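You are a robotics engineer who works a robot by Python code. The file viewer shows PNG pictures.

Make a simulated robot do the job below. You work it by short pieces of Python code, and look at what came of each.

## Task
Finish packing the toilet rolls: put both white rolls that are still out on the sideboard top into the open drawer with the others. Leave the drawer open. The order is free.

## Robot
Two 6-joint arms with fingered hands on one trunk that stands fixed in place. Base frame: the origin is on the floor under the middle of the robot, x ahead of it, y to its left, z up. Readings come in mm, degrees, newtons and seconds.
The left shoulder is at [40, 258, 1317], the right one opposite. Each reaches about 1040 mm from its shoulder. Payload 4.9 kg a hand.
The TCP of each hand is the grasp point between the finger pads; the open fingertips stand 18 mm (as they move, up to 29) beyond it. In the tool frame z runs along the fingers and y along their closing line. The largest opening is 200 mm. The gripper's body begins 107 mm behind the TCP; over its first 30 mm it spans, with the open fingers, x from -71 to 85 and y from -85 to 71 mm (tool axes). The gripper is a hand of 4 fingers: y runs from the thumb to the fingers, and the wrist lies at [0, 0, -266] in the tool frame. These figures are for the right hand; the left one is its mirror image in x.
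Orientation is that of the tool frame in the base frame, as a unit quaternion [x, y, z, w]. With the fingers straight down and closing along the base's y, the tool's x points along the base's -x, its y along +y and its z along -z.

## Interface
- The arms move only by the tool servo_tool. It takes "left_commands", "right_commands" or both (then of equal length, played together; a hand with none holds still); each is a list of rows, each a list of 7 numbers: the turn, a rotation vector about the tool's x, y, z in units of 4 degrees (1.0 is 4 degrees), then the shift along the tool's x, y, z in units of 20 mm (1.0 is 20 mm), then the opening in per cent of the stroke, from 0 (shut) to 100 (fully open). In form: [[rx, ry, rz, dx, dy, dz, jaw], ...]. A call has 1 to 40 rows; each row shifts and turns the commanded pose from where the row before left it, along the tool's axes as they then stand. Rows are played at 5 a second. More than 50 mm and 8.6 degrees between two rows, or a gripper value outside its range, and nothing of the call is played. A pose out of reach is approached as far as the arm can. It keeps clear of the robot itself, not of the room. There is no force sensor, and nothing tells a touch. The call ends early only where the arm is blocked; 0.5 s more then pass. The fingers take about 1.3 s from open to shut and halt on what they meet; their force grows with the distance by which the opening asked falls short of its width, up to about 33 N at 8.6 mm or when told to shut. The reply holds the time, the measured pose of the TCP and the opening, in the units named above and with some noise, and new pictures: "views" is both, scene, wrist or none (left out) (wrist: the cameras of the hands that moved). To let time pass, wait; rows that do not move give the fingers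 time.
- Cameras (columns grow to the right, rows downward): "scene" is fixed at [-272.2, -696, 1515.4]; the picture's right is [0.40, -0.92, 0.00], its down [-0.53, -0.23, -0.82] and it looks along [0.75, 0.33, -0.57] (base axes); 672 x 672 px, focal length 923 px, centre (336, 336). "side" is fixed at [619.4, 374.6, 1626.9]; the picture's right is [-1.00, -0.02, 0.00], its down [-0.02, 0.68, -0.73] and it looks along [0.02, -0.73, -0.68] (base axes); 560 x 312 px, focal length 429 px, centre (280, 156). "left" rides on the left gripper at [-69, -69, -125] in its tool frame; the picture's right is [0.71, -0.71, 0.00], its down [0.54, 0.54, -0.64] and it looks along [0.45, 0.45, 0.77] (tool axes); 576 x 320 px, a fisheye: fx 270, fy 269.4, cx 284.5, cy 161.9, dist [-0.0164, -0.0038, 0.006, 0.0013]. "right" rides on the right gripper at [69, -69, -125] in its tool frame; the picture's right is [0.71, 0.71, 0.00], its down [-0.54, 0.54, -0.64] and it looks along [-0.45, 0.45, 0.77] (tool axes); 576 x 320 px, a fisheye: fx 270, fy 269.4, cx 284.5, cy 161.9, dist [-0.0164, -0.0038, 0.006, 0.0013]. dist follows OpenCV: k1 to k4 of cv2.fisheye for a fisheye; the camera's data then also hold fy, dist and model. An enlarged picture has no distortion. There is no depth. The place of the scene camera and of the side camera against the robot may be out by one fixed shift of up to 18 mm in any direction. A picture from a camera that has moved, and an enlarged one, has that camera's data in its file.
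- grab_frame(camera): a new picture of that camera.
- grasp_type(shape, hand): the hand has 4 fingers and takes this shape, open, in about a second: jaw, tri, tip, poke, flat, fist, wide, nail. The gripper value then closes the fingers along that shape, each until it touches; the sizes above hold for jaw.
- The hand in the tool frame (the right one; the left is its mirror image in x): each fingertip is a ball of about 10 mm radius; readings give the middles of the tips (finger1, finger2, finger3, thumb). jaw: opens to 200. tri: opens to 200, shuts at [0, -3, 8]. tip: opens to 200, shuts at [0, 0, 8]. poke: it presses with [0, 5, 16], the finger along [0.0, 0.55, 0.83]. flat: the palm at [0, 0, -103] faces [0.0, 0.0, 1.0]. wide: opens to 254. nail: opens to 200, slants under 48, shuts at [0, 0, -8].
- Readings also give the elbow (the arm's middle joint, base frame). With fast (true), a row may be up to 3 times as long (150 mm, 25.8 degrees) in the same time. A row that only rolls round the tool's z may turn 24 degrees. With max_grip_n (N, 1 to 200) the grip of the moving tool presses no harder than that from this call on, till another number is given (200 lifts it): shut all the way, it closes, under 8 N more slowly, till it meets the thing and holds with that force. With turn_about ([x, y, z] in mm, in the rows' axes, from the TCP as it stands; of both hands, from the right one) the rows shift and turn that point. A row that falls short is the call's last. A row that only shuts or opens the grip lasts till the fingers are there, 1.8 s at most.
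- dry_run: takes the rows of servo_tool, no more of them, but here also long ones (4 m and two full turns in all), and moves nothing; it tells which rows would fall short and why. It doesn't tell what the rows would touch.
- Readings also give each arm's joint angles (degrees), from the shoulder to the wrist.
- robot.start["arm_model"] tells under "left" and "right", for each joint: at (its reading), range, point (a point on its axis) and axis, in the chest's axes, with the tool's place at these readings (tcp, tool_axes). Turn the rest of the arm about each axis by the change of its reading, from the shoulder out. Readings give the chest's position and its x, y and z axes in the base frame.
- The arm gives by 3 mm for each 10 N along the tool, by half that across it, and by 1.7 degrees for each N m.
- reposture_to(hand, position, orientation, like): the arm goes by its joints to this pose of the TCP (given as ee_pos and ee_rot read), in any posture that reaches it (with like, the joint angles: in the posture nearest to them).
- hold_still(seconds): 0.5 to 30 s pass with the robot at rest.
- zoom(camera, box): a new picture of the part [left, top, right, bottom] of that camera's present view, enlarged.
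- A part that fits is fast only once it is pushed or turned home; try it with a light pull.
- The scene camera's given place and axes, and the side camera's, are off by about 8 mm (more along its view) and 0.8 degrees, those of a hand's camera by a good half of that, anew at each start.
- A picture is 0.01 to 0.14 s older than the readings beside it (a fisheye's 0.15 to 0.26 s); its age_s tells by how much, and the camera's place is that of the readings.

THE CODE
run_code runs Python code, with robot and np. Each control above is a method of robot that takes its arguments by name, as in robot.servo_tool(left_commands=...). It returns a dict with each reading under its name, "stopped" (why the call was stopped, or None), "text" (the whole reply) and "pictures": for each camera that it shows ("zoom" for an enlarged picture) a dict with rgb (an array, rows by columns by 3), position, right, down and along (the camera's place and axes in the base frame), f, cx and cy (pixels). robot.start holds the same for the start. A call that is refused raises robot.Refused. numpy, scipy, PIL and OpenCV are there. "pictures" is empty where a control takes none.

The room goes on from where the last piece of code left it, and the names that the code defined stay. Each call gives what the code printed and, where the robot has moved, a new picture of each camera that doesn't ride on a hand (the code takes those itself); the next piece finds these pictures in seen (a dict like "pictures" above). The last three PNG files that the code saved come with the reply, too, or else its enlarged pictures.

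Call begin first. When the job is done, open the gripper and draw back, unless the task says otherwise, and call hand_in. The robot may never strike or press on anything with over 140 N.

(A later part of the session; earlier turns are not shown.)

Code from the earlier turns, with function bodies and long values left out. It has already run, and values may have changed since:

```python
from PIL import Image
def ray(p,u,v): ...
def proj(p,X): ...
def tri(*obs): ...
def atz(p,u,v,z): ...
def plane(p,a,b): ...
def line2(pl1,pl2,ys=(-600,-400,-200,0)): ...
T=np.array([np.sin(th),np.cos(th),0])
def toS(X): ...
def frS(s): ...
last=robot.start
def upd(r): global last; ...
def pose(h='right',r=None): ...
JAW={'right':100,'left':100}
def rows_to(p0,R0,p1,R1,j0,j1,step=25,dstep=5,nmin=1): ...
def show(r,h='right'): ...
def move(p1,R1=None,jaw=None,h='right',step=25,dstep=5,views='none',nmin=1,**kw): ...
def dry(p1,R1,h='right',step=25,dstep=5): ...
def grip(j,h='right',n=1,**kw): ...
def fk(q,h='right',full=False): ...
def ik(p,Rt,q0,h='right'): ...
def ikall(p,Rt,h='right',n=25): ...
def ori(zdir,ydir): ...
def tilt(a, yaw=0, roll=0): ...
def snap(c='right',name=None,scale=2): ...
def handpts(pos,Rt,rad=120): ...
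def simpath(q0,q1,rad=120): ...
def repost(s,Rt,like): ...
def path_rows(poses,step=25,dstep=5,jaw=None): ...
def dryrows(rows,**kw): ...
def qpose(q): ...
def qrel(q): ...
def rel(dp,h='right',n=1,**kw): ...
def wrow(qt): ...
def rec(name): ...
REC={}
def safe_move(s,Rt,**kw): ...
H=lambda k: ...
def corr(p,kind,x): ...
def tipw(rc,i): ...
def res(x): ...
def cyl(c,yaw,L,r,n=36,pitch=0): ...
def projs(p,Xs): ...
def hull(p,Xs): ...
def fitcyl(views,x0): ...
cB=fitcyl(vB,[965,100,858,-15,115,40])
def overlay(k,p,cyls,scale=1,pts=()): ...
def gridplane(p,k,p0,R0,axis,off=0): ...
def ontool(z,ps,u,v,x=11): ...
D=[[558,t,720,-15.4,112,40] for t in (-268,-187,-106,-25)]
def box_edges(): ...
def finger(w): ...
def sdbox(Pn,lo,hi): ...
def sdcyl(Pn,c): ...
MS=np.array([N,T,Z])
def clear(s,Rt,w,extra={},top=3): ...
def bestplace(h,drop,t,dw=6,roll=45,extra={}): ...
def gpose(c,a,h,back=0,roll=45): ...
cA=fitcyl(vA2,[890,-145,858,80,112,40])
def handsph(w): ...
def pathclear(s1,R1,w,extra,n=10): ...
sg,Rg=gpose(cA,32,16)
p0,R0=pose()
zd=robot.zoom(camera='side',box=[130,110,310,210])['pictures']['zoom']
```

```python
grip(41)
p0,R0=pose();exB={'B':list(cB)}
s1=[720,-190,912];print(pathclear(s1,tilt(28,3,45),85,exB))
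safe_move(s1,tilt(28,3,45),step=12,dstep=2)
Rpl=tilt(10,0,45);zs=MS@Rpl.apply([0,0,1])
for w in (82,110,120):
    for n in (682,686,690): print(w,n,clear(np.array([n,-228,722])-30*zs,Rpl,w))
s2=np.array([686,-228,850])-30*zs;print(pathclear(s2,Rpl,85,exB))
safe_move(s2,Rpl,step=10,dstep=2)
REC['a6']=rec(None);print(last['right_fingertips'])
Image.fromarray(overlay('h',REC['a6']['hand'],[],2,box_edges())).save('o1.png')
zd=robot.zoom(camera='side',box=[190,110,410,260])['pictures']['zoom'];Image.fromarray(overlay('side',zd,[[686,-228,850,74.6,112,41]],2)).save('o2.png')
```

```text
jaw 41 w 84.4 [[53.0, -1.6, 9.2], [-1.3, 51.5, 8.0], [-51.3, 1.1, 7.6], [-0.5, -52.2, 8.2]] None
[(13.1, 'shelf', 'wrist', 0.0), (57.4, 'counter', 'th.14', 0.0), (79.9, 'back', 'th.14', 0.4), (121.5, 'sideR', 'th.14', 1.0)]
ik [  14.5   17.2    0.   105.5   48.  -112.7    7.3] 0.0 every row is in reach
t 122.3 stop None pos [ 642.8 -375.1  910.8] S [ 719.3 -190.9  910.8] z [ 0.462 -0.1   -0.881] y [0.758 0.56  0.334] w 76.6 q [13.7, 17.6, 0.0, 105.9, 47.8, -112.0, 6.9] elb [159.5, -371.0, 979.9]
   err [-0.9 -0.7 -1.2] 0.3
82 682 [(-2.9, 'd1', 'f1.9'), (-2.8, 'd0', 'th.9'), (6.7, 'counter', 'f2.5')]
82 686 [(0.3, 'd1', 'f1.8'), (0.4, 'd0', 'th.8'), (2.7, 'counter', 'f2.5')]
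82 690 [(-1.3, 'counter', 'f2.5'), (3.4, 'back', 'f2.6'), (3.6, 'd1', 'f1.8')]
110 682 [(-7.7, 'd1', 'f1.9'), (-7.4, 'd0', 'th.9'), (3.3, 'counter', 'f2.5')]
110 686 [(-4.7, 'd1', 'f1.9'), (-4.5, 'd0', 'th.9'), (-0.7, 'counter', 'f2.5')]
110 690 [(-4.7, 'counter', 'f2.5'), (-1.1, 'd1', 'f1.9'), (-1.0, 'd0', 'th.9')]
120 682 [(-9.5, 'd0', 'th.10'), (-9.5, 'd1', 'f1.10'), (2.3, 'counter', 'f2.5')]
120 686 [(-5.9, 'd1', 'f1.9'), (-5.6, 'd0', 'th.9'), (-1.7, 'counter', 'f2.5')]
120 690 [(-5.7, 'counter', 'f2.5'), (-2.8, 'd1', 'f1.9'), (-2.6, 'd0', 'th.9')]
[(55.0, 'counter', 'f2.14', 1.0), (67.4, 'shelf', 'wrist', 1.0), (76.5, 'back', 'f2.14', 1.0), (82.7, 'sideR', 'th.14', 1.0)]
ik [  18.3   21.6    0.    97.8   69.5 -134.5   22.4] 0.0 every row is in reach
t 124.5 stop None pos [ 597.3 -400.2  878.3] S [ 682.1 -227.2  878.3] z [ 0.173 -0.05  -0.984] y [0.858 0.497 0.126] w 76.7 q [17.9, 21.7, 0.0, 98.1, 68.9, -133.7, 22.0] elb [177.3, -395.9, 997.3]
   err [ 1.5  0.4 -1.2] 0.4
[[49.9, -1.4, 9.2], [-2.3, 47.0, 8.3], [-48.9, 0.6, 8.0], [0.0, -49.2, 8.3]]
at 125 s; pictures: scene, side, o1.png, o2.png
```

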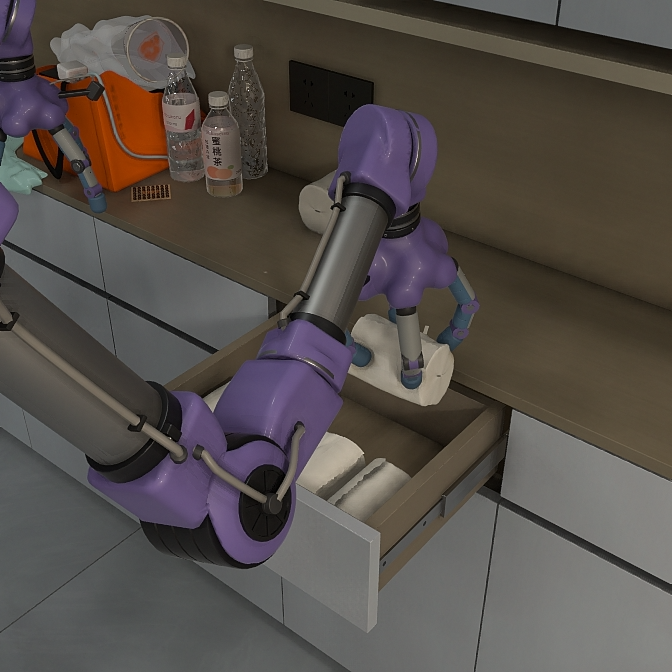

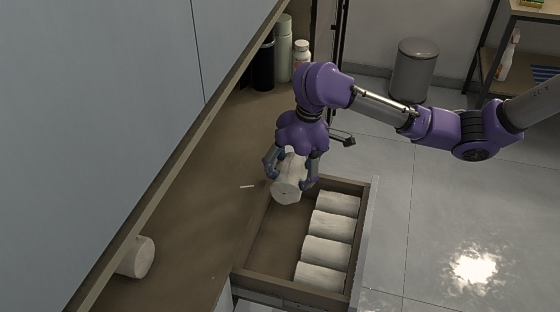

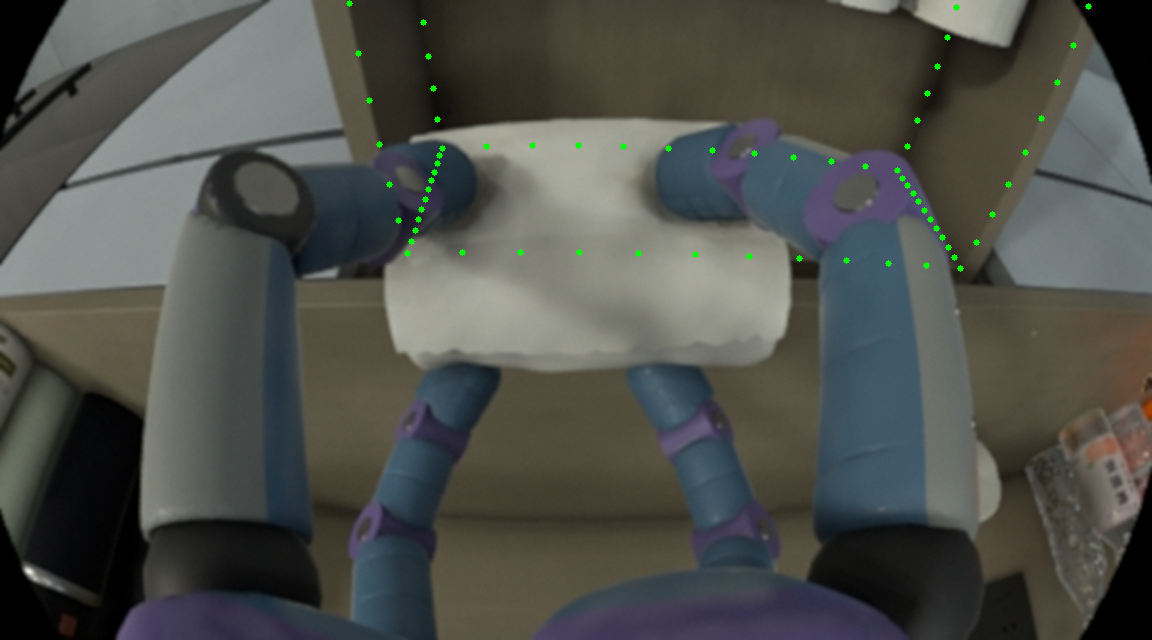

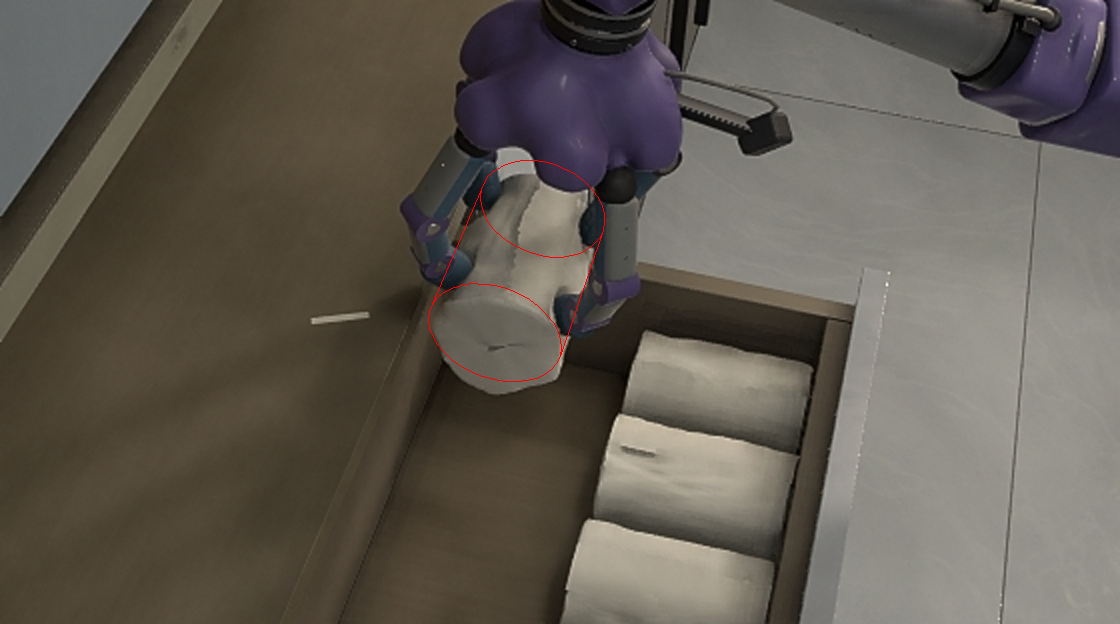

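```python
for z in (800,780,758): print(z,clear([678,-228,z],Rpl,82),clear([678,-228,z],Rpl,112))
safe_move([677,-228,785],Rpl,step=8)
REC['a7']=rec(None);print(last['right_fingertips'])
Image.fromarray(overlay('h',REC['a7']['hand'],D,2)).save('o1.png')
zd=robot.zoom(camera='side',box=[220,130,380,250])['pictures']['zoom'];Image.fromarray(overlay('side',zd,[],2)).save('o2.png')
ze=robot.zoom(camera='scene',box=[320,300,530,510])['pictures']['zoom'];Image.fromarray(ze['rgb']).save('o3.png')
```

```text
800 [(11.0, 'counter', 'f2.10'), (20.9, 'back', 'f2.12'), (27.3, 'sideR', 'th.10')] [(4.4, 'counter', 'f2.10'), (13.0, 'back', 'f2.14'), (19.2, 'd0', 'th.14')]
780 [(7.9, 'counter', 'f2.7'), (13.2, 'd0', 'th.11'), (13.2, 'd1', 'f1.11')] [(3.1, 'counter', 'f2.8'), (6.4, 'd0', 'th.13'), (6.4, 'd1', 'f1.13')]
758 [(0.5, 'd1', 'f1.9'), (0.6, 'd0', 'th.9'), (5.5, 'counter', 'f2.5')] [(-5.3, 'd1', 'f1.10'), (-5.2, 'd0', 'th.10'), (1.9, 'counter', 'f2.5')]
ik [  13.6   18.6    0.    90.5   54.5 -115.8    8.7] 0.0 every row is in reach
t 128.2 stop None pos [ 590.4 -399.6  786.3] S [ 675.3 -228.5  786.3] z [ 0.158 -0.046 -0.986] y [0.861 0.495 0.115] w 76.7 q [13.5, 18.8, 0.0, 90.7, 55.3, -116.7, 9.4] elb [150.2, -377.7, 982.0]
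   err [-1.7 -0.   1.3] 0.6
[[49.9, -1.4, 9.2], [-2.3, 47.0, 8.3], [-48.7, 1.9, 8.2], [0.0, -49.2, 8.3]]
at 129 s; pictures: scene, side, o1.png, o2.png, o3.png
```

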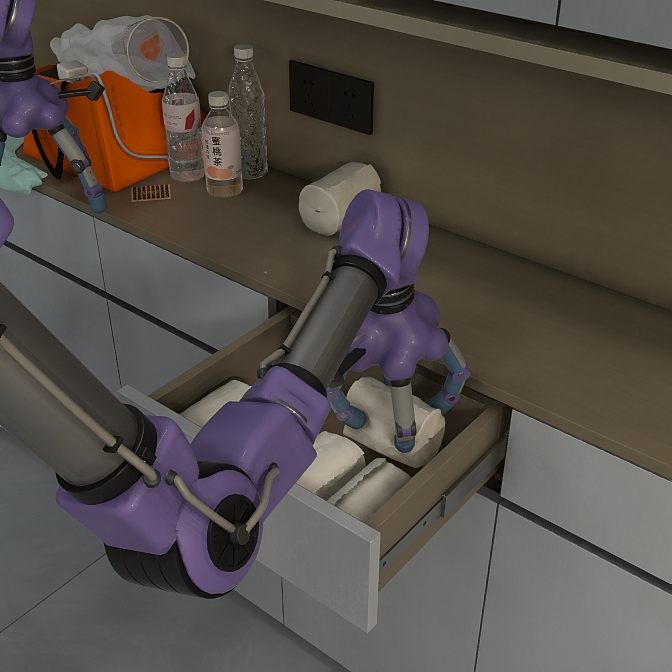

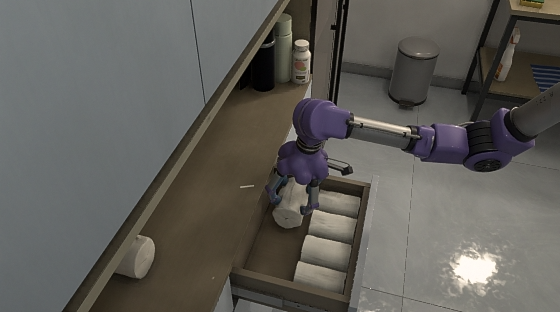

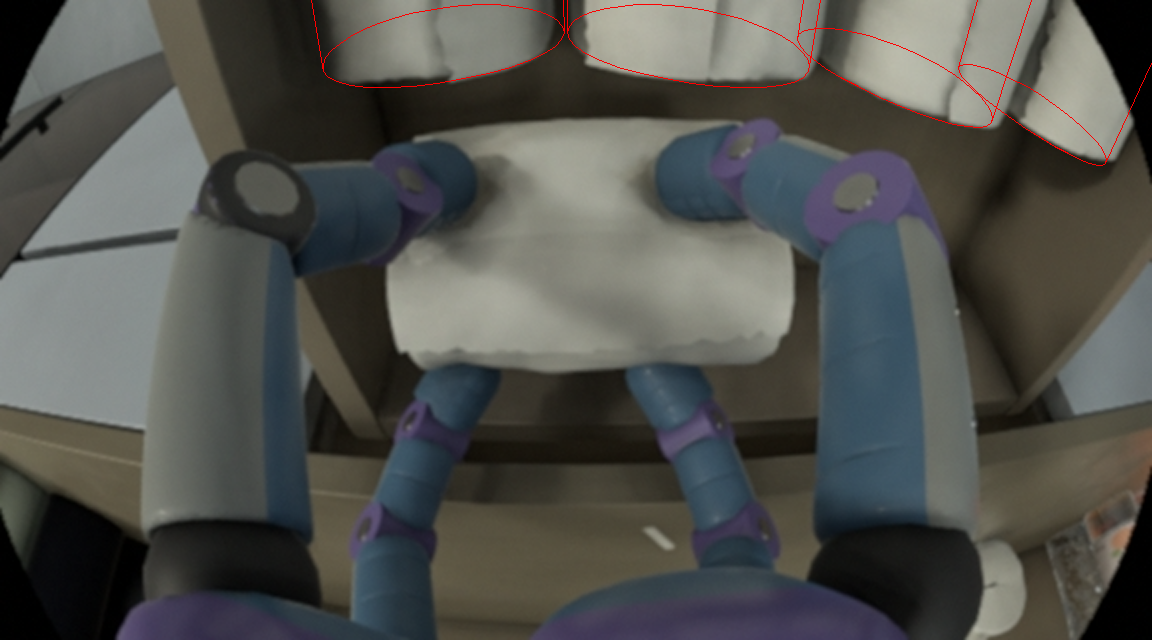

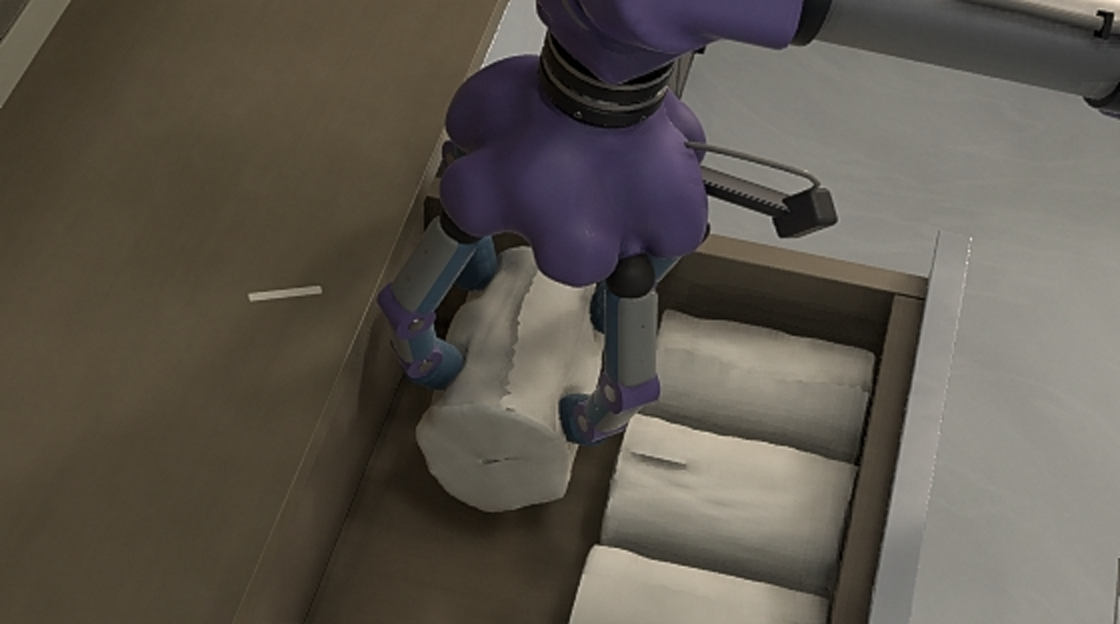

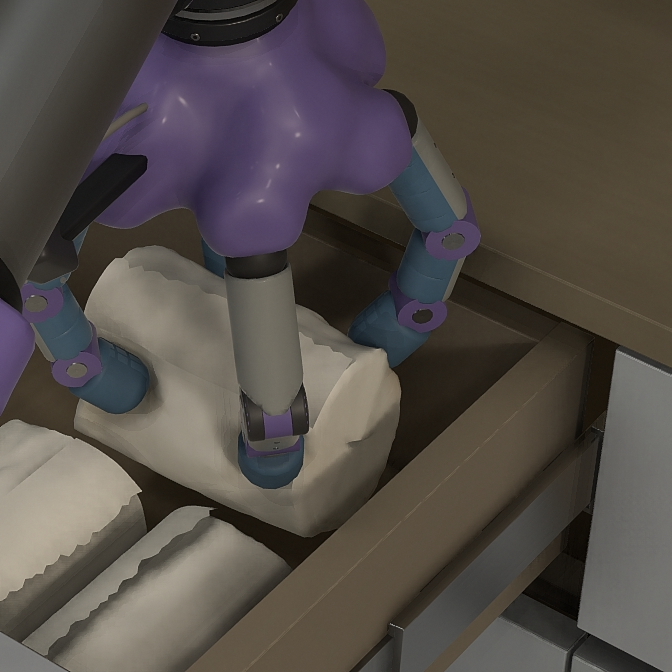

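```python
move(frS([679.5,-228,759]),Rpl,step=4)
upd(robot.hold_still(seconds=0.5));show(last);print(last['right_fingertips'])
hb=snap('right')
r=upd(robot.servo_tool(right_commands=[[0,0,0,0,0,0,float(j)] for j in (45,48,51,54,56)],views='none'));JAW['right']=56
REC['a8']=rec(None);show(last);print(last['right_fingertips'])
Image.fromarray(np.r_[overlay('h',hb,D,2),overlay('h',REC['a8']['hand'],D,2)]).save('o1.png')
zd=robot.zoom(camera='side',box=[220,130,380,250])['pictures']['zoom'];Image.fromarray(overlay('side',zd,[],2)).save('o2.png')
ze=robot.zoom(camera='scene',box=[320,300,530,510])['pictures']['zoom'];Image.fromarray(ze['rgb']).save('o3.png')
```

```text
t 130.5 stop None pos [ 595.4 -399.8  757.9] S [ 680.2 -227.3  757.9] z [ 0.177 -0.048 -0.983] y [0.859 0.495 0.131] w 76.7 q [13.0, 17.7, 0.0, 87.3, 50.4, -109.8, 4.9] elb [151.8, -371.1, 979.3]
   err [ 0.8  0.5 -1.1] 0.6
t 131.0 stop None pos [ 595.3 -399.7  758.1] S [ 680.1 -227.3  758.1] z [ 0.178 -0.046 -0.983] y [0.859 0.495 0.132] w 76.7 q [12.9, 17.7, 0.0, 87.3, 50.4, -109.8, 4.9] elb [151.8, -371.1, 979.3]
[[49.8, -0.9, 7.7], [-2.3, 47.0, 8.3], [-48.7, 1.9, 8.2], [0.0, -49.2, 8.3]]
t 134.4 stop None pos [ 594.8 -398.8  757.3] S [ 679.3 -226.5  757.3] z [ 0.176 -0.045 -0.983] y [0.859 0.495 0.131] w 111.8 q [13.0, 17.7, 0.0, 87.3, 50.5, -109.9, 5.0] elb [151.2, -369.6, 979.4]
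[[67.4, -0.7, 7.9], [0.3, 65.2, 8.2], [-64.9, 0.4, 8.2], [-0.1, -64.9, 8.1]]
at 134 s; pictures: scene, side, o1.png, o2.png, o3.png
```

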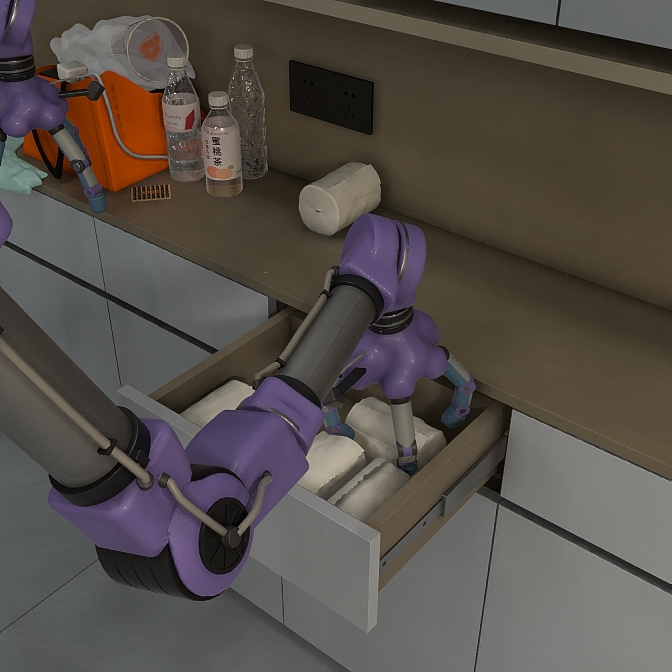

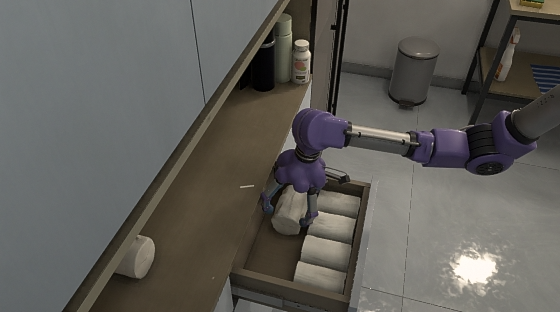

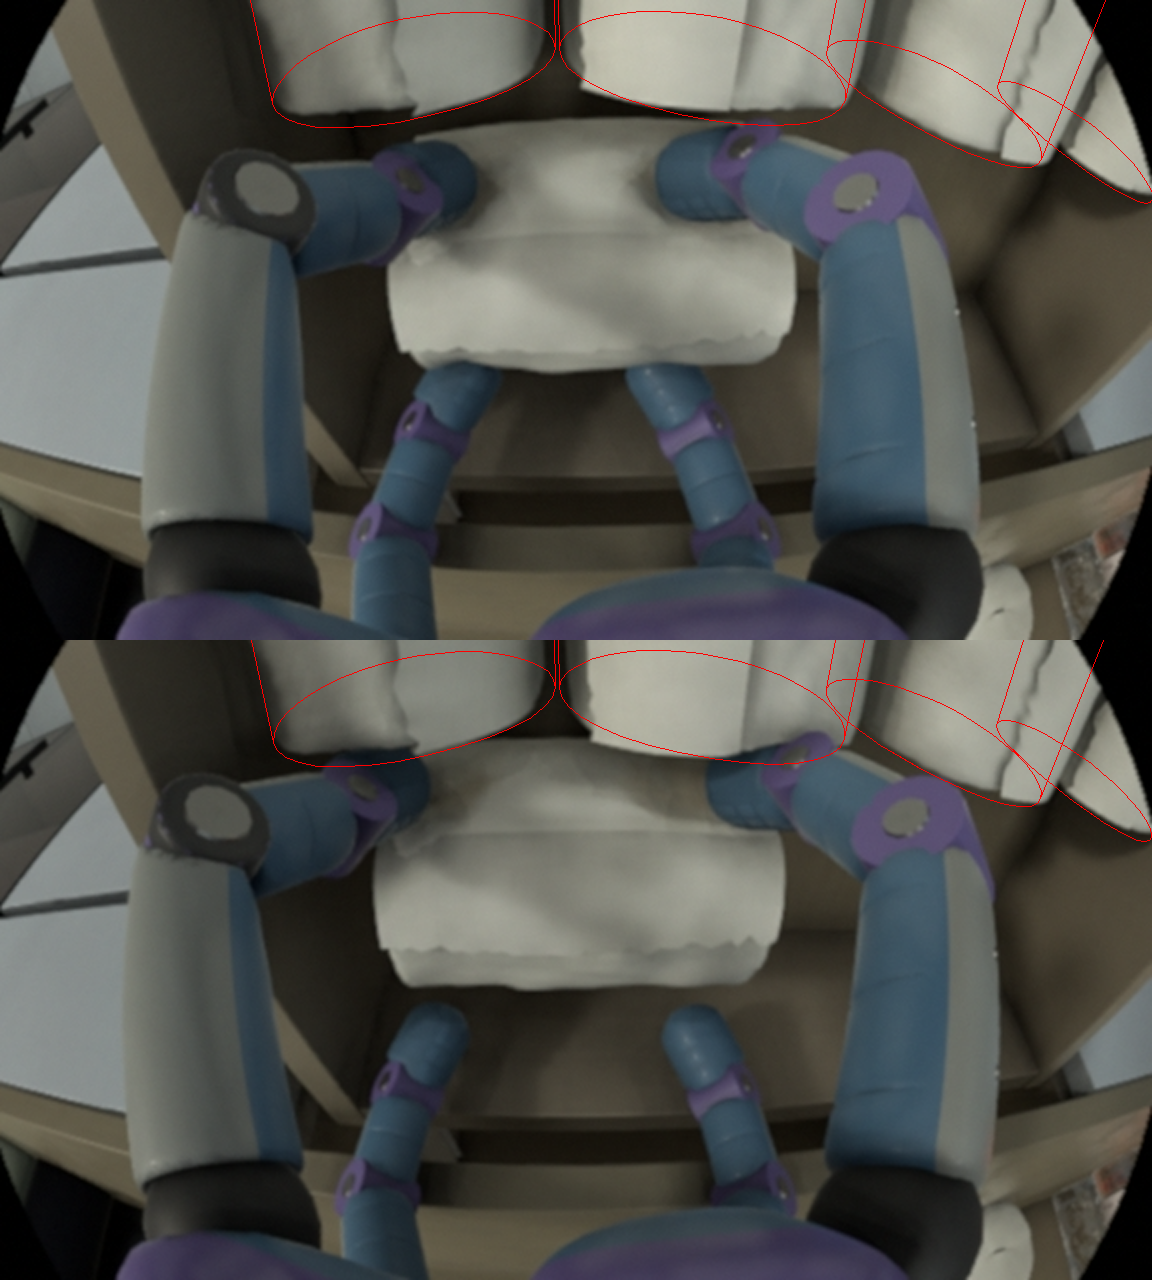

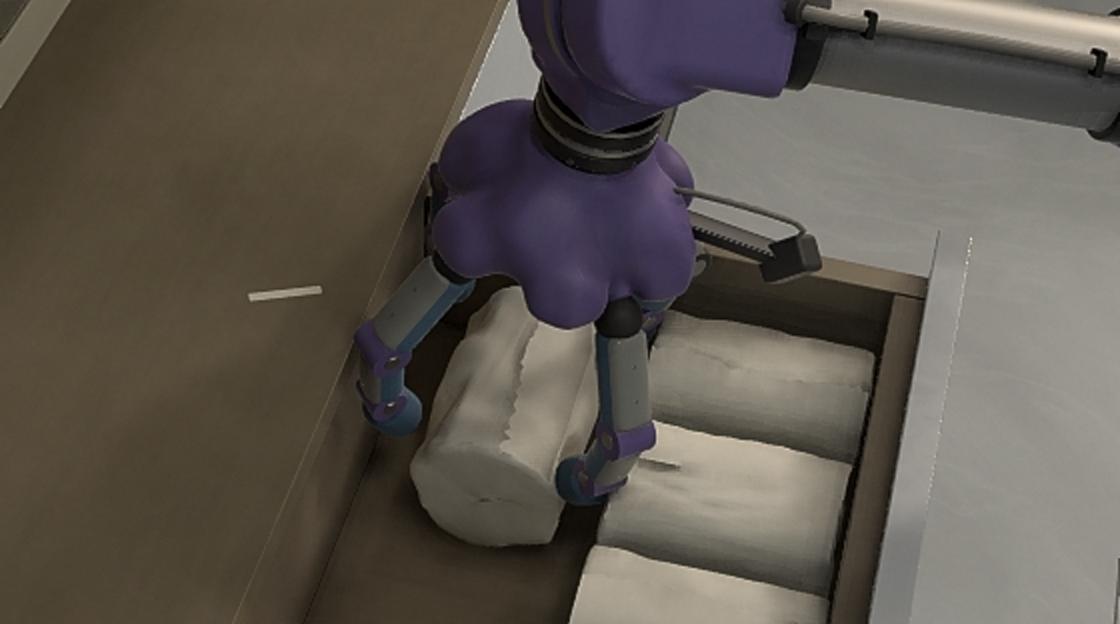

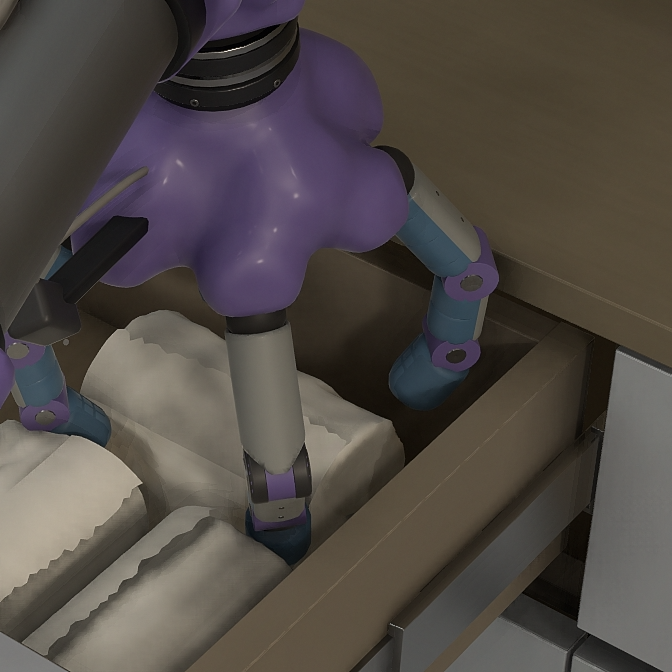

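```python
move(frS([678,-227,790]),Rpl,step=5)
move(frS([672,-227,890]),Rpl,step=12)
REC['a9']=rec(None)
zd=robot.zoom(camera='side',box=[100,130,400,312])['pictures']['zoom'];Image.fromarray(overlay('side',zd,[cB]+D,2)).save('o2.png')
zf=robot.zoom(camera='scene',box=[270,130,420,280])['pictures']['zoom'];Image.fromarray(overlay('scene',zf,[cB],1)).save('o3.png')
exB={'B':list(cB)}
for a in (40,45,50,55):
  for yw in (0,10):
    for n,z in ((930,882),(940,885),(950,885)):
        Rt=tilt(a,yw,0);s=[n,106,z];q,e=ik(frS(s),Rt,[48,-9,0,32,-14,-31,-64]);print(a,yw,n,z,q,e,clear(s,Rt,104,exB))
```

```text
t 136.4 stop None pos [ 593.7 -399.3  789.4] S [ 678.4 -227.3  789.4] z [ 0.162 -0.05  -0.986] y [0.857 0.502 0.116] w 111.6 q [14.0, 18.6, 0.0, 90.6, 55.0, -117.1, 9.0] elb [158.5, -377.4, 980.1]
   err [ 0.3 -0.4 -0.6] 0.5
t 138.9 stop None pos [ 588.3 -397.4  891.6] S [ 672.7 -226.9  891.6] z [ 0.169 -0.046 -0.984] y [0.86  0.495 0.125] w 111.6 q [17.5, 22.6, 0.0, 100.4, 72.8, -137.3, 25.7] elb [175.0, -399.3, 996.9]
   err [ 0.7 -0.1  1.6] 0.2
40 0 930 882 [ 65.5 -12.    0.   12.8 -16.  -52.3 -36.5] 0.0 [(3.5, 'B', 'f3.14'), (7.0, 'counter', 'f1.14'), (54.4, 'wall', 'f3.14')]
40 0 940 885 [ 67.4 -11.6   0.    9.7 -16.4 -50.1 -36.8] 6.4 [(2.9, 'B', 'f1.14'), (10.0, 'counter', 'f1.14'), (44.4, 'wall', 'f3.14')]
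40 0 950 885 [ 67.5 -11.1   0.    9.7 -16.1 -49.2 -37.7] 13.8 [(-7.1, 'B', 'f1.14'), (10.0, 'counter', 'f1.14'), (34.4, 'wall', 'f3.14')]
40 10 930 882 [ 56.9 -10.2   0.   28.9  -3.1 -55.9 -55.7] 0.0 [(4.2, 'B', 'f3.14'), (7.0, 'counter', 'f1.14'), (55.2, 'wall', 'f3.14')]
40 10 940 885 [ 62.1  -9.7   0.   20.   -4.5 -51.5 -55.5] 0.0 [(2.4, 'B', 'f1.14'), (10.0, 'counter', 'f1.14'), (45.2, 'wall', 'f3.14')]
40 10 950 885 [ 67.6  -9.2   0.    9.7  -6.6 -45.4 -55.2] 4.9 [(-7.6, 'B', 'f1.14'), (10.0, 'counter', 'f1.14'), (35.2, 'wall', 'f3.14')]
45 0 930 882 [ 55.9 -12.8   0.   27.9 -19.3 -53.6 -37.2] 0.0 [(3.5, 'counter', 'f1.14'), (8.0, 'B', 'f3.14'), (57.5, 'wall', 'f3.14')]
45 0 940 885 [ 61.3 -12.3   0.   18.7 -21.4 -49.6 -35.2] 0.0 [(-1.3, 'B', 'f1.14'), (6.5, 'counter', 'f1.14'), (47.5, 'wall', 'f3.14')]
45 0 950 885 [ 66.2 -11.7   0.    9.7 -24.2 -44.8 -33.3] 5.4 [(-11.3, 'B', 'f1.14'), (6.5, 'counter', 'f1.14'), (37.5, 'wall', 'f3.14')]
45 10 930 882 [ 51.2 -10.7   0.   36.8  -6.6 -52.7 -56.2] 0.0 [(3.5, 'counter', 'f1.14'), (8.3, 'B', 'f1.14'), (58.3, 'wall', 'f3.14')]
45 10 940 885 [ 54.5 -10.2   0.   31.5  -7.2 -50.4 -56. ] 0.0 [(-1.7, 'B', 'f1.14'), (6.5, 'counter', 'f1.14'), (48.3, 'wall', 'f3.14')]
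45 10 950 885 [ 59.1  -9.7   0.   23.3  -8.9 -46.2 -55.3] 0.0 [(-11.7, 'B', 'f1.14'), (6.5, 'counter', 'f1.14'), (38.3, 'wall', 'f3.14')]
50 0 930 882 [ 51.2 -13.5   0.   33.7 -25.4 -50.1 -36. ] 0.0 [(0.4, 'counter', 'f1.14'), (4.3, 'B', 'f1.14'), (61.0, 'wall', 'f3.14')]
50 0 940 885 [ 54.8 -12.9   0.   27.9 -26.7 -48.  -34.5] 0.0 [(-5.7, 'B', 'f1.14'), (3.4, 'counter', 'f1.14'), (51.0, 'wall', 'f3.14')]
50 0 950 885 [ 60.9 -12.3   0.   16.8 -30.5 -43.3 -30.6] 0.0 [(-15.7, 'B', 'f1.14'), (3.4, 'counter', 'f1.14'), (41.0, 'wall', 'f3.14')]
50 10 930 882 [ 47.  -11.1   0.   41.6 -11.  -47.8 -56.4] 0.0 [(0.4, 'counter', 'f1.14'), (3.9, 'B', 'f1.14'), (61.7, 'wall', 'f3.14')]
50 10 940 885 [ 49.7 -10.6   0.   37.4 -11.5 -46.1 -56. ] 0.0 [(-6.1, 'B', 'f1.14'), (3.4, 'counter', 'f1.14'), (51.7, 'wall', 'f3.14')]
50 10 950 885 [ 53.1 -10.1   0.   31.6 -12.7 -43.4 -55.3] 0.0 [(-16.1, 'B', 'f1.14'), (3.4, 'counter', 'f1.14'), (41.7, 'wall', 'f3.14')]
55 0 930 882 [ 47.7 -14.    0.   36.9 -33.  -45.6 -33.2] 0.0 [(-2.4, 'counter', 'f1.14'), (-0.4, 'B', 'f1.14'), (64.9, 'wall', 'f3.14')]
55 0 940 885 [ 50.8 -13.5   0.   32.1 -34.1 -44.1 -31.7] 0.0 [(-10.4, 'B', 'f1.14'), (0.6, 'counter', 'f1.14'), (54.9, 'wall', 'f3.14')]
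55 0 950 885 [ 55.  -12.9   0.   24.7 -36.8 -41.4 -28.5] 0.0 [(-20.4, 'B', 'f1.14'), (0.6, 'counter', 'f1.14'), (44.9, 'wall', 'f3.14')]
55 10 930 882 [ 43.7 -11.4   0.   44.6 -16.3 -42.  -55.8] 0.0 [(-2.4, 'counter', 'f1.14'), (-0.8, 'B', 'f1.14'), (65.5, 'wall', 'f3.14')]
55 10 940 885 [ 46.2 -11.    0.   40.9 -16.8 -40.6 -55.2] 0.0 [(-10.8, 'B', 'f1.14'), (0.6, 'counter', 'f1.14'), (55.5, 'wall', 'f3.14')]
55 10 950 885 [ 49.1 -10.4   0.   35.9 -18.  -38.4 -54.2] 0.0 [(-20.8, 'B', 'f1.14'), (0.6, 'counter', 'f1.14'), (45.5, 'wall', 'f3.14')]
at 139 s; pictures: scene, side, o2.png, o3.png
```

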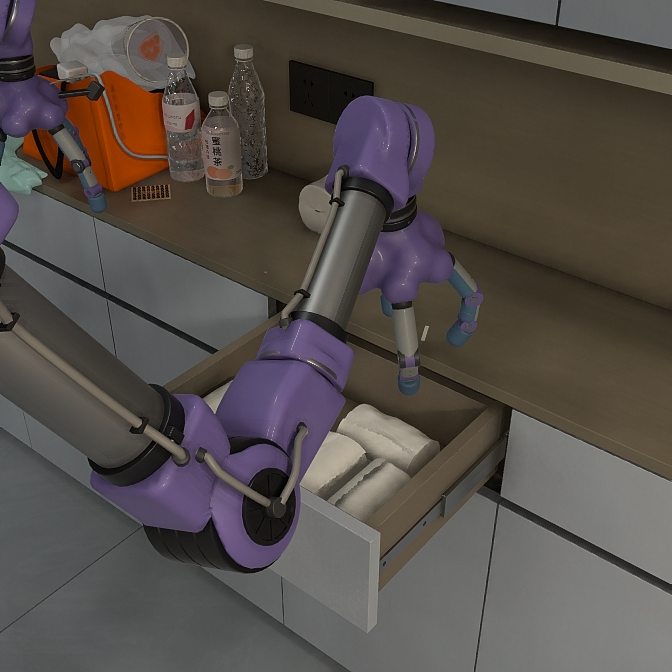

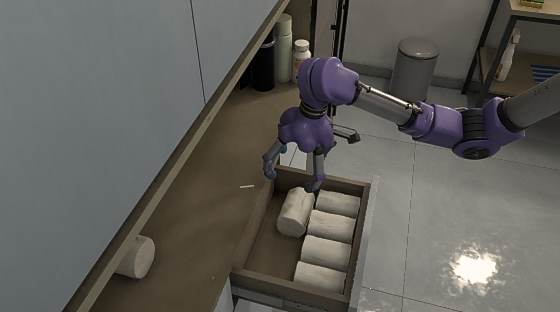

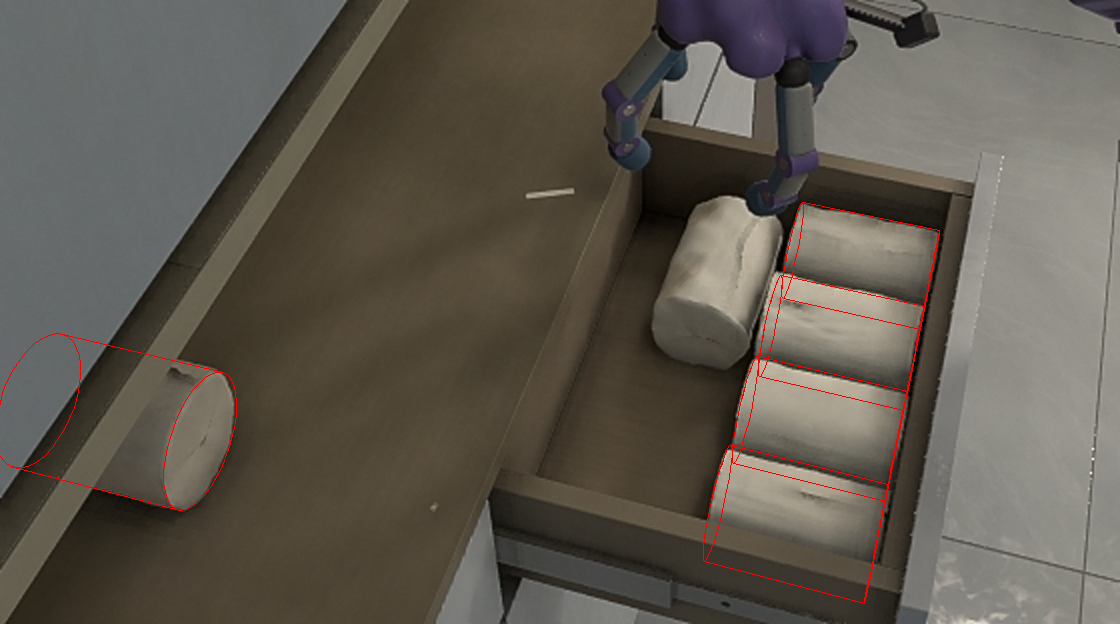

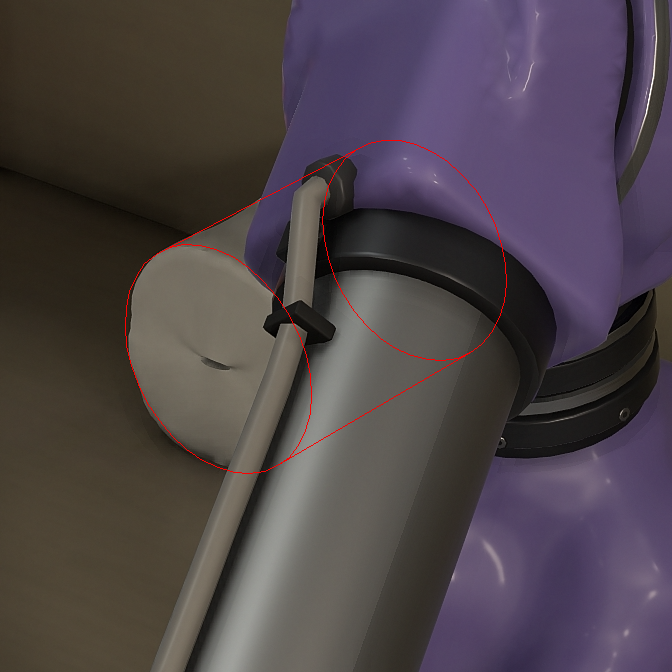

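```python
Rb=tilt(44,7,0);zb_=MS@Rb.apply([0,0,1]);sB=np.array([930,105,882.])
print(clear(sB,Rb,98,exB,4))
s1=[740,-120,950];R1=tilt(35,10,20);print(pathclear(s1,R1,110,exB))
safe_move(s1,R1,step=15,dstep=4,jaw=50)
s2=[820,40,945];R2=tilt(44,15,0);print(pathclear(s2,R2,100,exB))
safe_move(s2,R2,step=15,dstep=4)
s3=sB-70*zb_;pc=pathclear(s3,Rb,100,exB);print(pc)
assert pc[0][0]>5
safe_move(s3,Rb,step=12,dstep=3)
REC['b1']=rec(None)
Image.fromarray(overlay('h',REC['b1']['hand'],[cB],2)).save('o1.png')
zd=robot.zoom(camera='side',box=[70,190,270,312])['pictures']['zoom'];Image.fromarray(overlay('side',zd,[cB],2)).save('o2.png')
```

```text
[(5.2, 'B', 'f3.14'), (6.3, 'counter', 'f1.14'), (59.4, 'wall', 'f3.14'), (71.7, 'shelf', 'wrist')]
[(66.3, 'counter', 'f2.14', 0.0), (68.5, 'shelf', 'wrist', 0.0), (87.9, 'sideR', 'th.14', 0.0), (88.2, 'back', 'f2.14', 0.0)]
ik [  17.4    7.6    0.   106.5   38.8 -108.1  -28.8] 0.0 every row is in reach
t 142.1 stop None pos [ 680.1 -313.6  950.9] S [ 739.  -121.7  950.9] z [ 0.571 -0.051 -0.819] y [0.367 0.909 0.2  ] w 100.1 q [17.2, 8.0, 0.0, 106.9, 39.3, -108.4, -28.3] elb [180.8, -307.0, 973.1]
   err [-1.5 -1.4  0.9] 0.2
[(64.2, 'shelf', 'wrist', 1.0), (68.6, 'counter', 'f1.14', 1.0), (90.1, 'B', 'f3.14', 1.0), (91.5, 'back', 'f1.14', 1.0)]
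ik [ 27.7 -10.7   0.   85.6  12.3 -82.3 -65.1] 0.0 every row is in reach
t 145.3 stop None pos [ 803.7 -177.1  945.6] S [821.9  42.7 945.6] z [ 0.697 -0.006 -0.717] y [0.01  1.    0.002] w 100.1 q [27.8, -10.7, 0.0, 85.5, 12.2, -82.0, -65.0] elb [236.9, -187.8, 1011.0]
   err [2.5 2.1 0.6] 0.3
[(33.7, 'shelf', 'wrist', 1.0), (43.1, 'B', 'f2.14', 1.0), (55.9, 'counter', 'f1.14', 1.0), (91.6, 'back', 'f1.12', 0.2)]
ik [ 41.3 -14.3   0.   60.9  -3.7 -71.1 -52.9] 0.0 every row is in reach
t 147.2 stop None pos [ 874.1 -139.5  930.9] S [879.8  97.6 930.9] z [ 0.682 -0.103 -0.724] y [ 0.144  0.99  -0.005] w 100.1 q [40.8, -14.3, 0.0, 61.7, -3.3, -71.9, -53.1] elb [302.1, -166.8, 1067.6]
   err [-2.3 -0.9 -1.5] 0.5
at 148 s; pictures: scene, side, o1.png, o2.png
```

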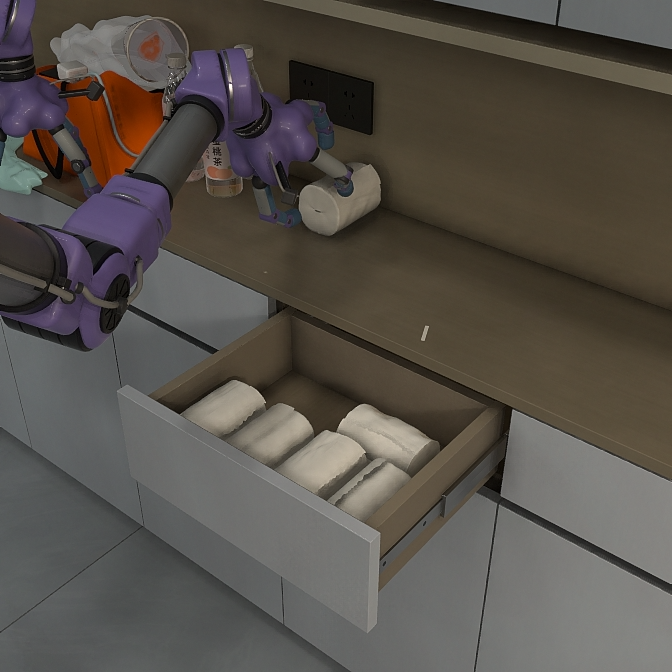

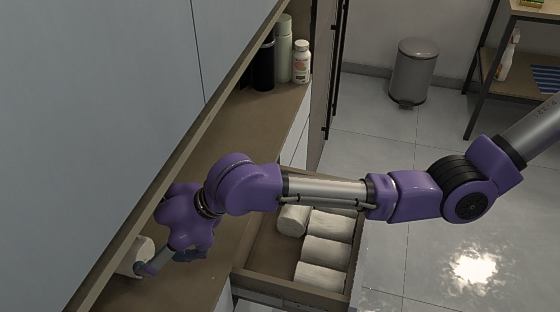

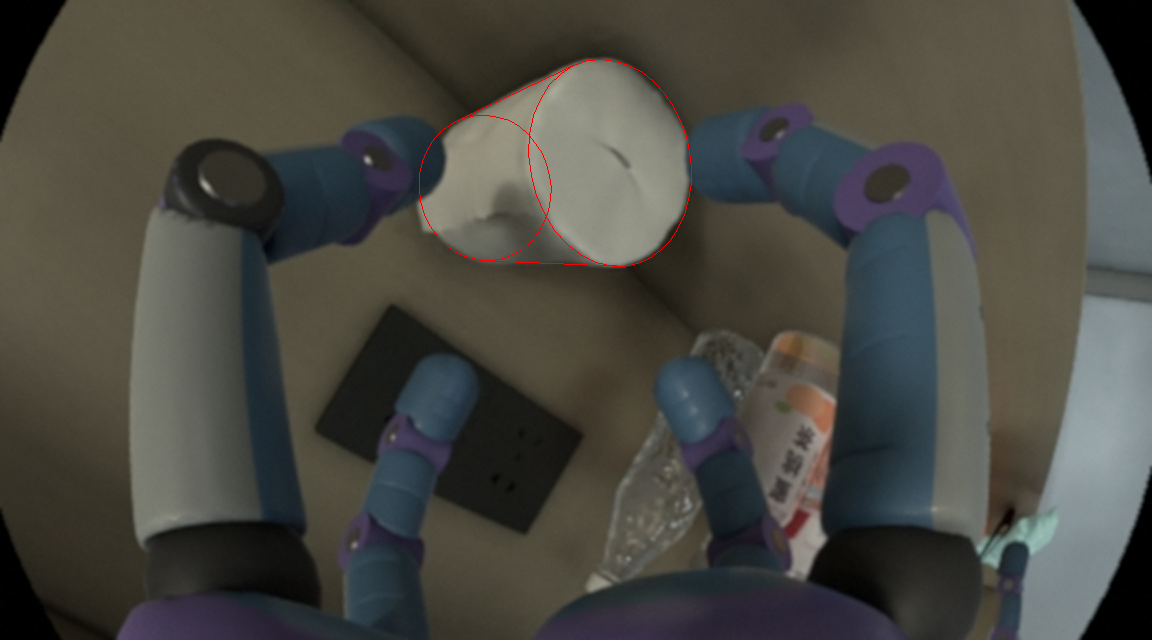

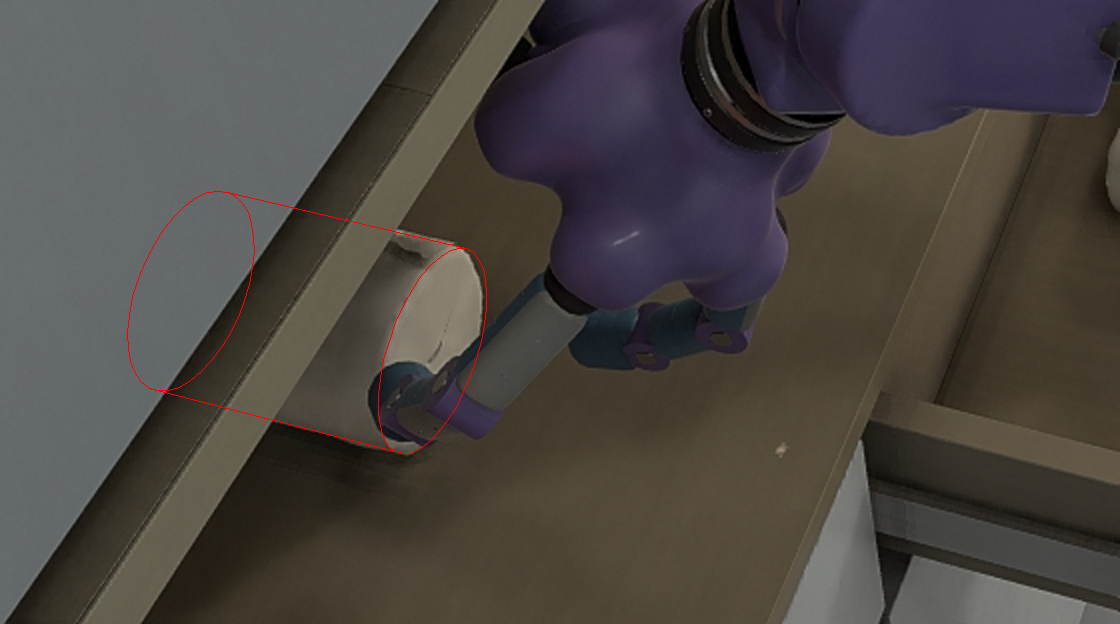

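```python
sB=np.array([931,105,882.]);print(pathclear(sB,Rb,100,exB))
safe_move(sB,Rb,step=7)
REC['b2']=rec(None);show(last);print(last['right_fingertips'])
Image.fromarray(overlay('h',REC['b2']['hand'],[cB],2)).save('o1.png')
zf=robot.zoom(camera='scene',box=[250,110,410,270])['pictures']['zoom'];Image.fromarray(overlay('scene',zf,[cB],1)).save('o3.png')
```

```text
[(5.6, 'counter', 'f1.14', 1.0), (5.9, 'B', 'f3.14', 1.0), (33.9, 'shelf', 'wrist', 0.0), (57.6, 'wall', 'f3.14', 1.0)]
ik [ 53.4 -11.2   0.   33.3  -9.6 -53.6 -50.8] 0.0 every row is in reach
t 150.3 stop None pos [ 926.6 -146.3  880.9] S [932.2 105.  880.9] z [ 0.69  -0.1   -0.717] y [0.144 0.99  0.   ] w 100.1 q [53.5, -11.0, 0.0, 33.0, -9.6, -53.1, -51.0] elb [353.3, -186.3, 1128.6]
   err [ 1.1 -0.3 -1.1] 0.2
t 150.8 stop None pos [ 926.5 -146.1  881.2] S [932.  105.2 881.2] z [ 0.69  -0.1   -0.717] y [0.144 0.99  0.   ] w 100.1 q [53.4, -11.0, 0.0, 33.1, -9.5, -53.2, -51.0] elb [353.3, -186.3, 1128.6]
[[60.0, 0.0, 7.7], [0.0, 59.9, 7.2], [-59.2, 0.2, 7.4], [0.6, -59.9, 7.6]]
at 151 s; pictures: scene, side, o1.png, o3.png
```

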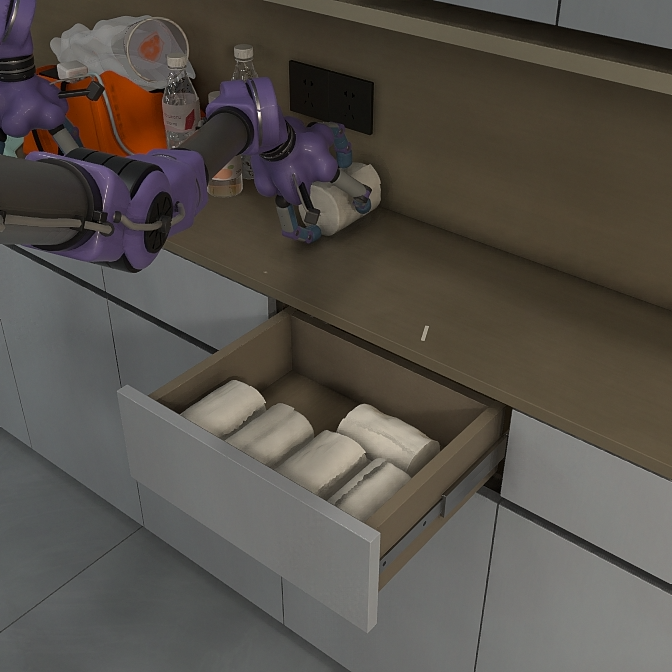

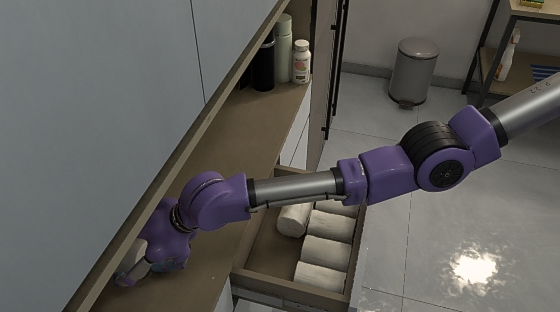

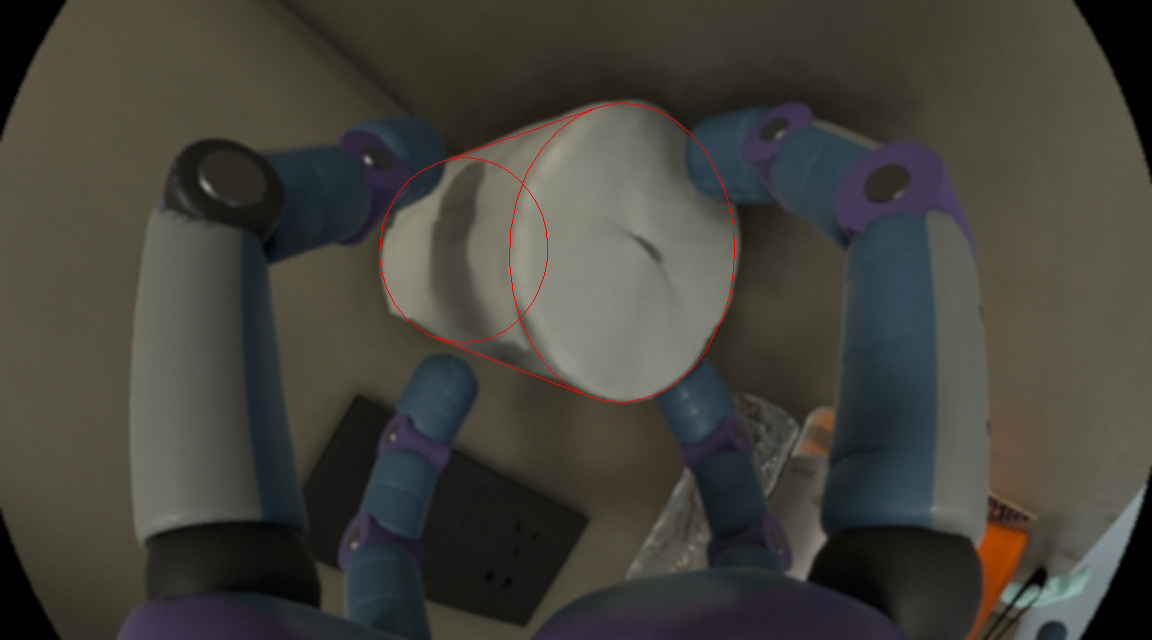

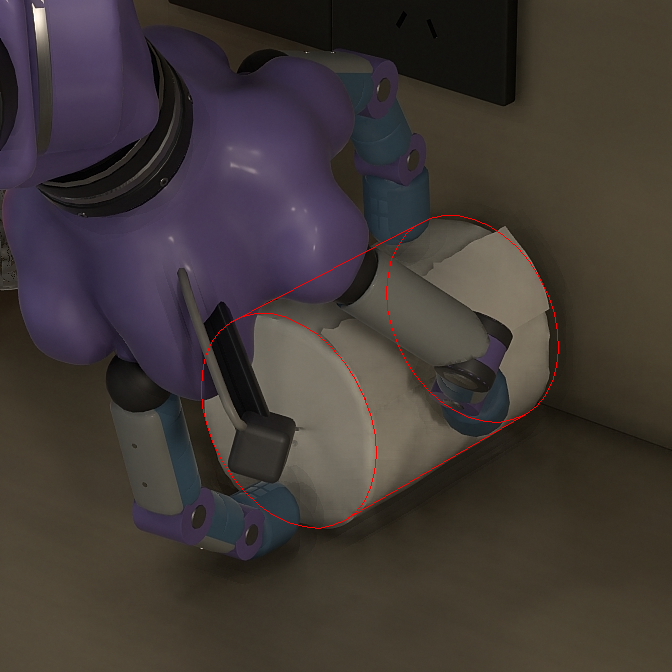

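```python
grip(29,max_grip_n=10)
upd(robot.hold_still(seconds=1.0));show(last);print(last['right_fingertips'])
hb=snap('right')
zf0=robot.zoom(camera='scene',box=[250,110,410,270])['pictures']['zoom']
p0,R0=pose();move(p0+frS([-25,0,8]),R0,step=5)
REC['b3']=rec(None);print(last['right_fingertips'])
Image.fromarray(np.r_[overlay('h',hb,[cB],2),overlay('h',REC['b3']['hand'],[cB],2)]).save('o1.png')
zf=robot.zoom(camera='scene',box=[250,110,410,270])['pictures']['zoom'];Image.fromarray(np.concatenate([overlay('scene',zf0,[cB],1),overlay('scene',zf,[cB],1)],1)).save('o3.png')
```

```text
jaw 29 w 61.8 [[36.9, -1.0, 5.7], [-1.2, 33.4, 4.5], [-34.7, 0.6, 5.8], [-0.5, -37.4, 6.0]] None
t 153.3 stop None pos [ 926.5 -146.1  881.4] S [932.  105.2 881.4] z [ 0.688 -0.1   -0.718] y [0.144 0.99  0.   ] w 55.9 q [53.4, -11.0, 0.0, 33.2, -9.5, -53.3, -51.1] elb [353.3, -186.3, 1128.6]
[[40.5, 0.1, 8.9], [-0.1, 36.4, 8.5], [-36.9, 0.5, 9.1], [0.2, -37.2, 8.3]]
t 155.2 stop None pos [ 902.4 -140.3  889. ] S [907.3 104.4 889. ] z [ 0.688 -0.1   -0.718] y [0.144 0.99  0.   ] w 55.5 q [46.2, -12.5, 0.0, 46.6, -7.3, -60.4, -52.1] elb [324.5, -175.1, 1086.3]
   err [ 0.  -0.8 -0.4] 0.0
[[40.5, 0.1, 8.9], [-0.8, 37.8, 8.9], [-39.1, 0.3, 9.1], [-0.2, -38.2, 9.4]]
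at 156 s; pictures: scene, side, o1.png, o3.png
```

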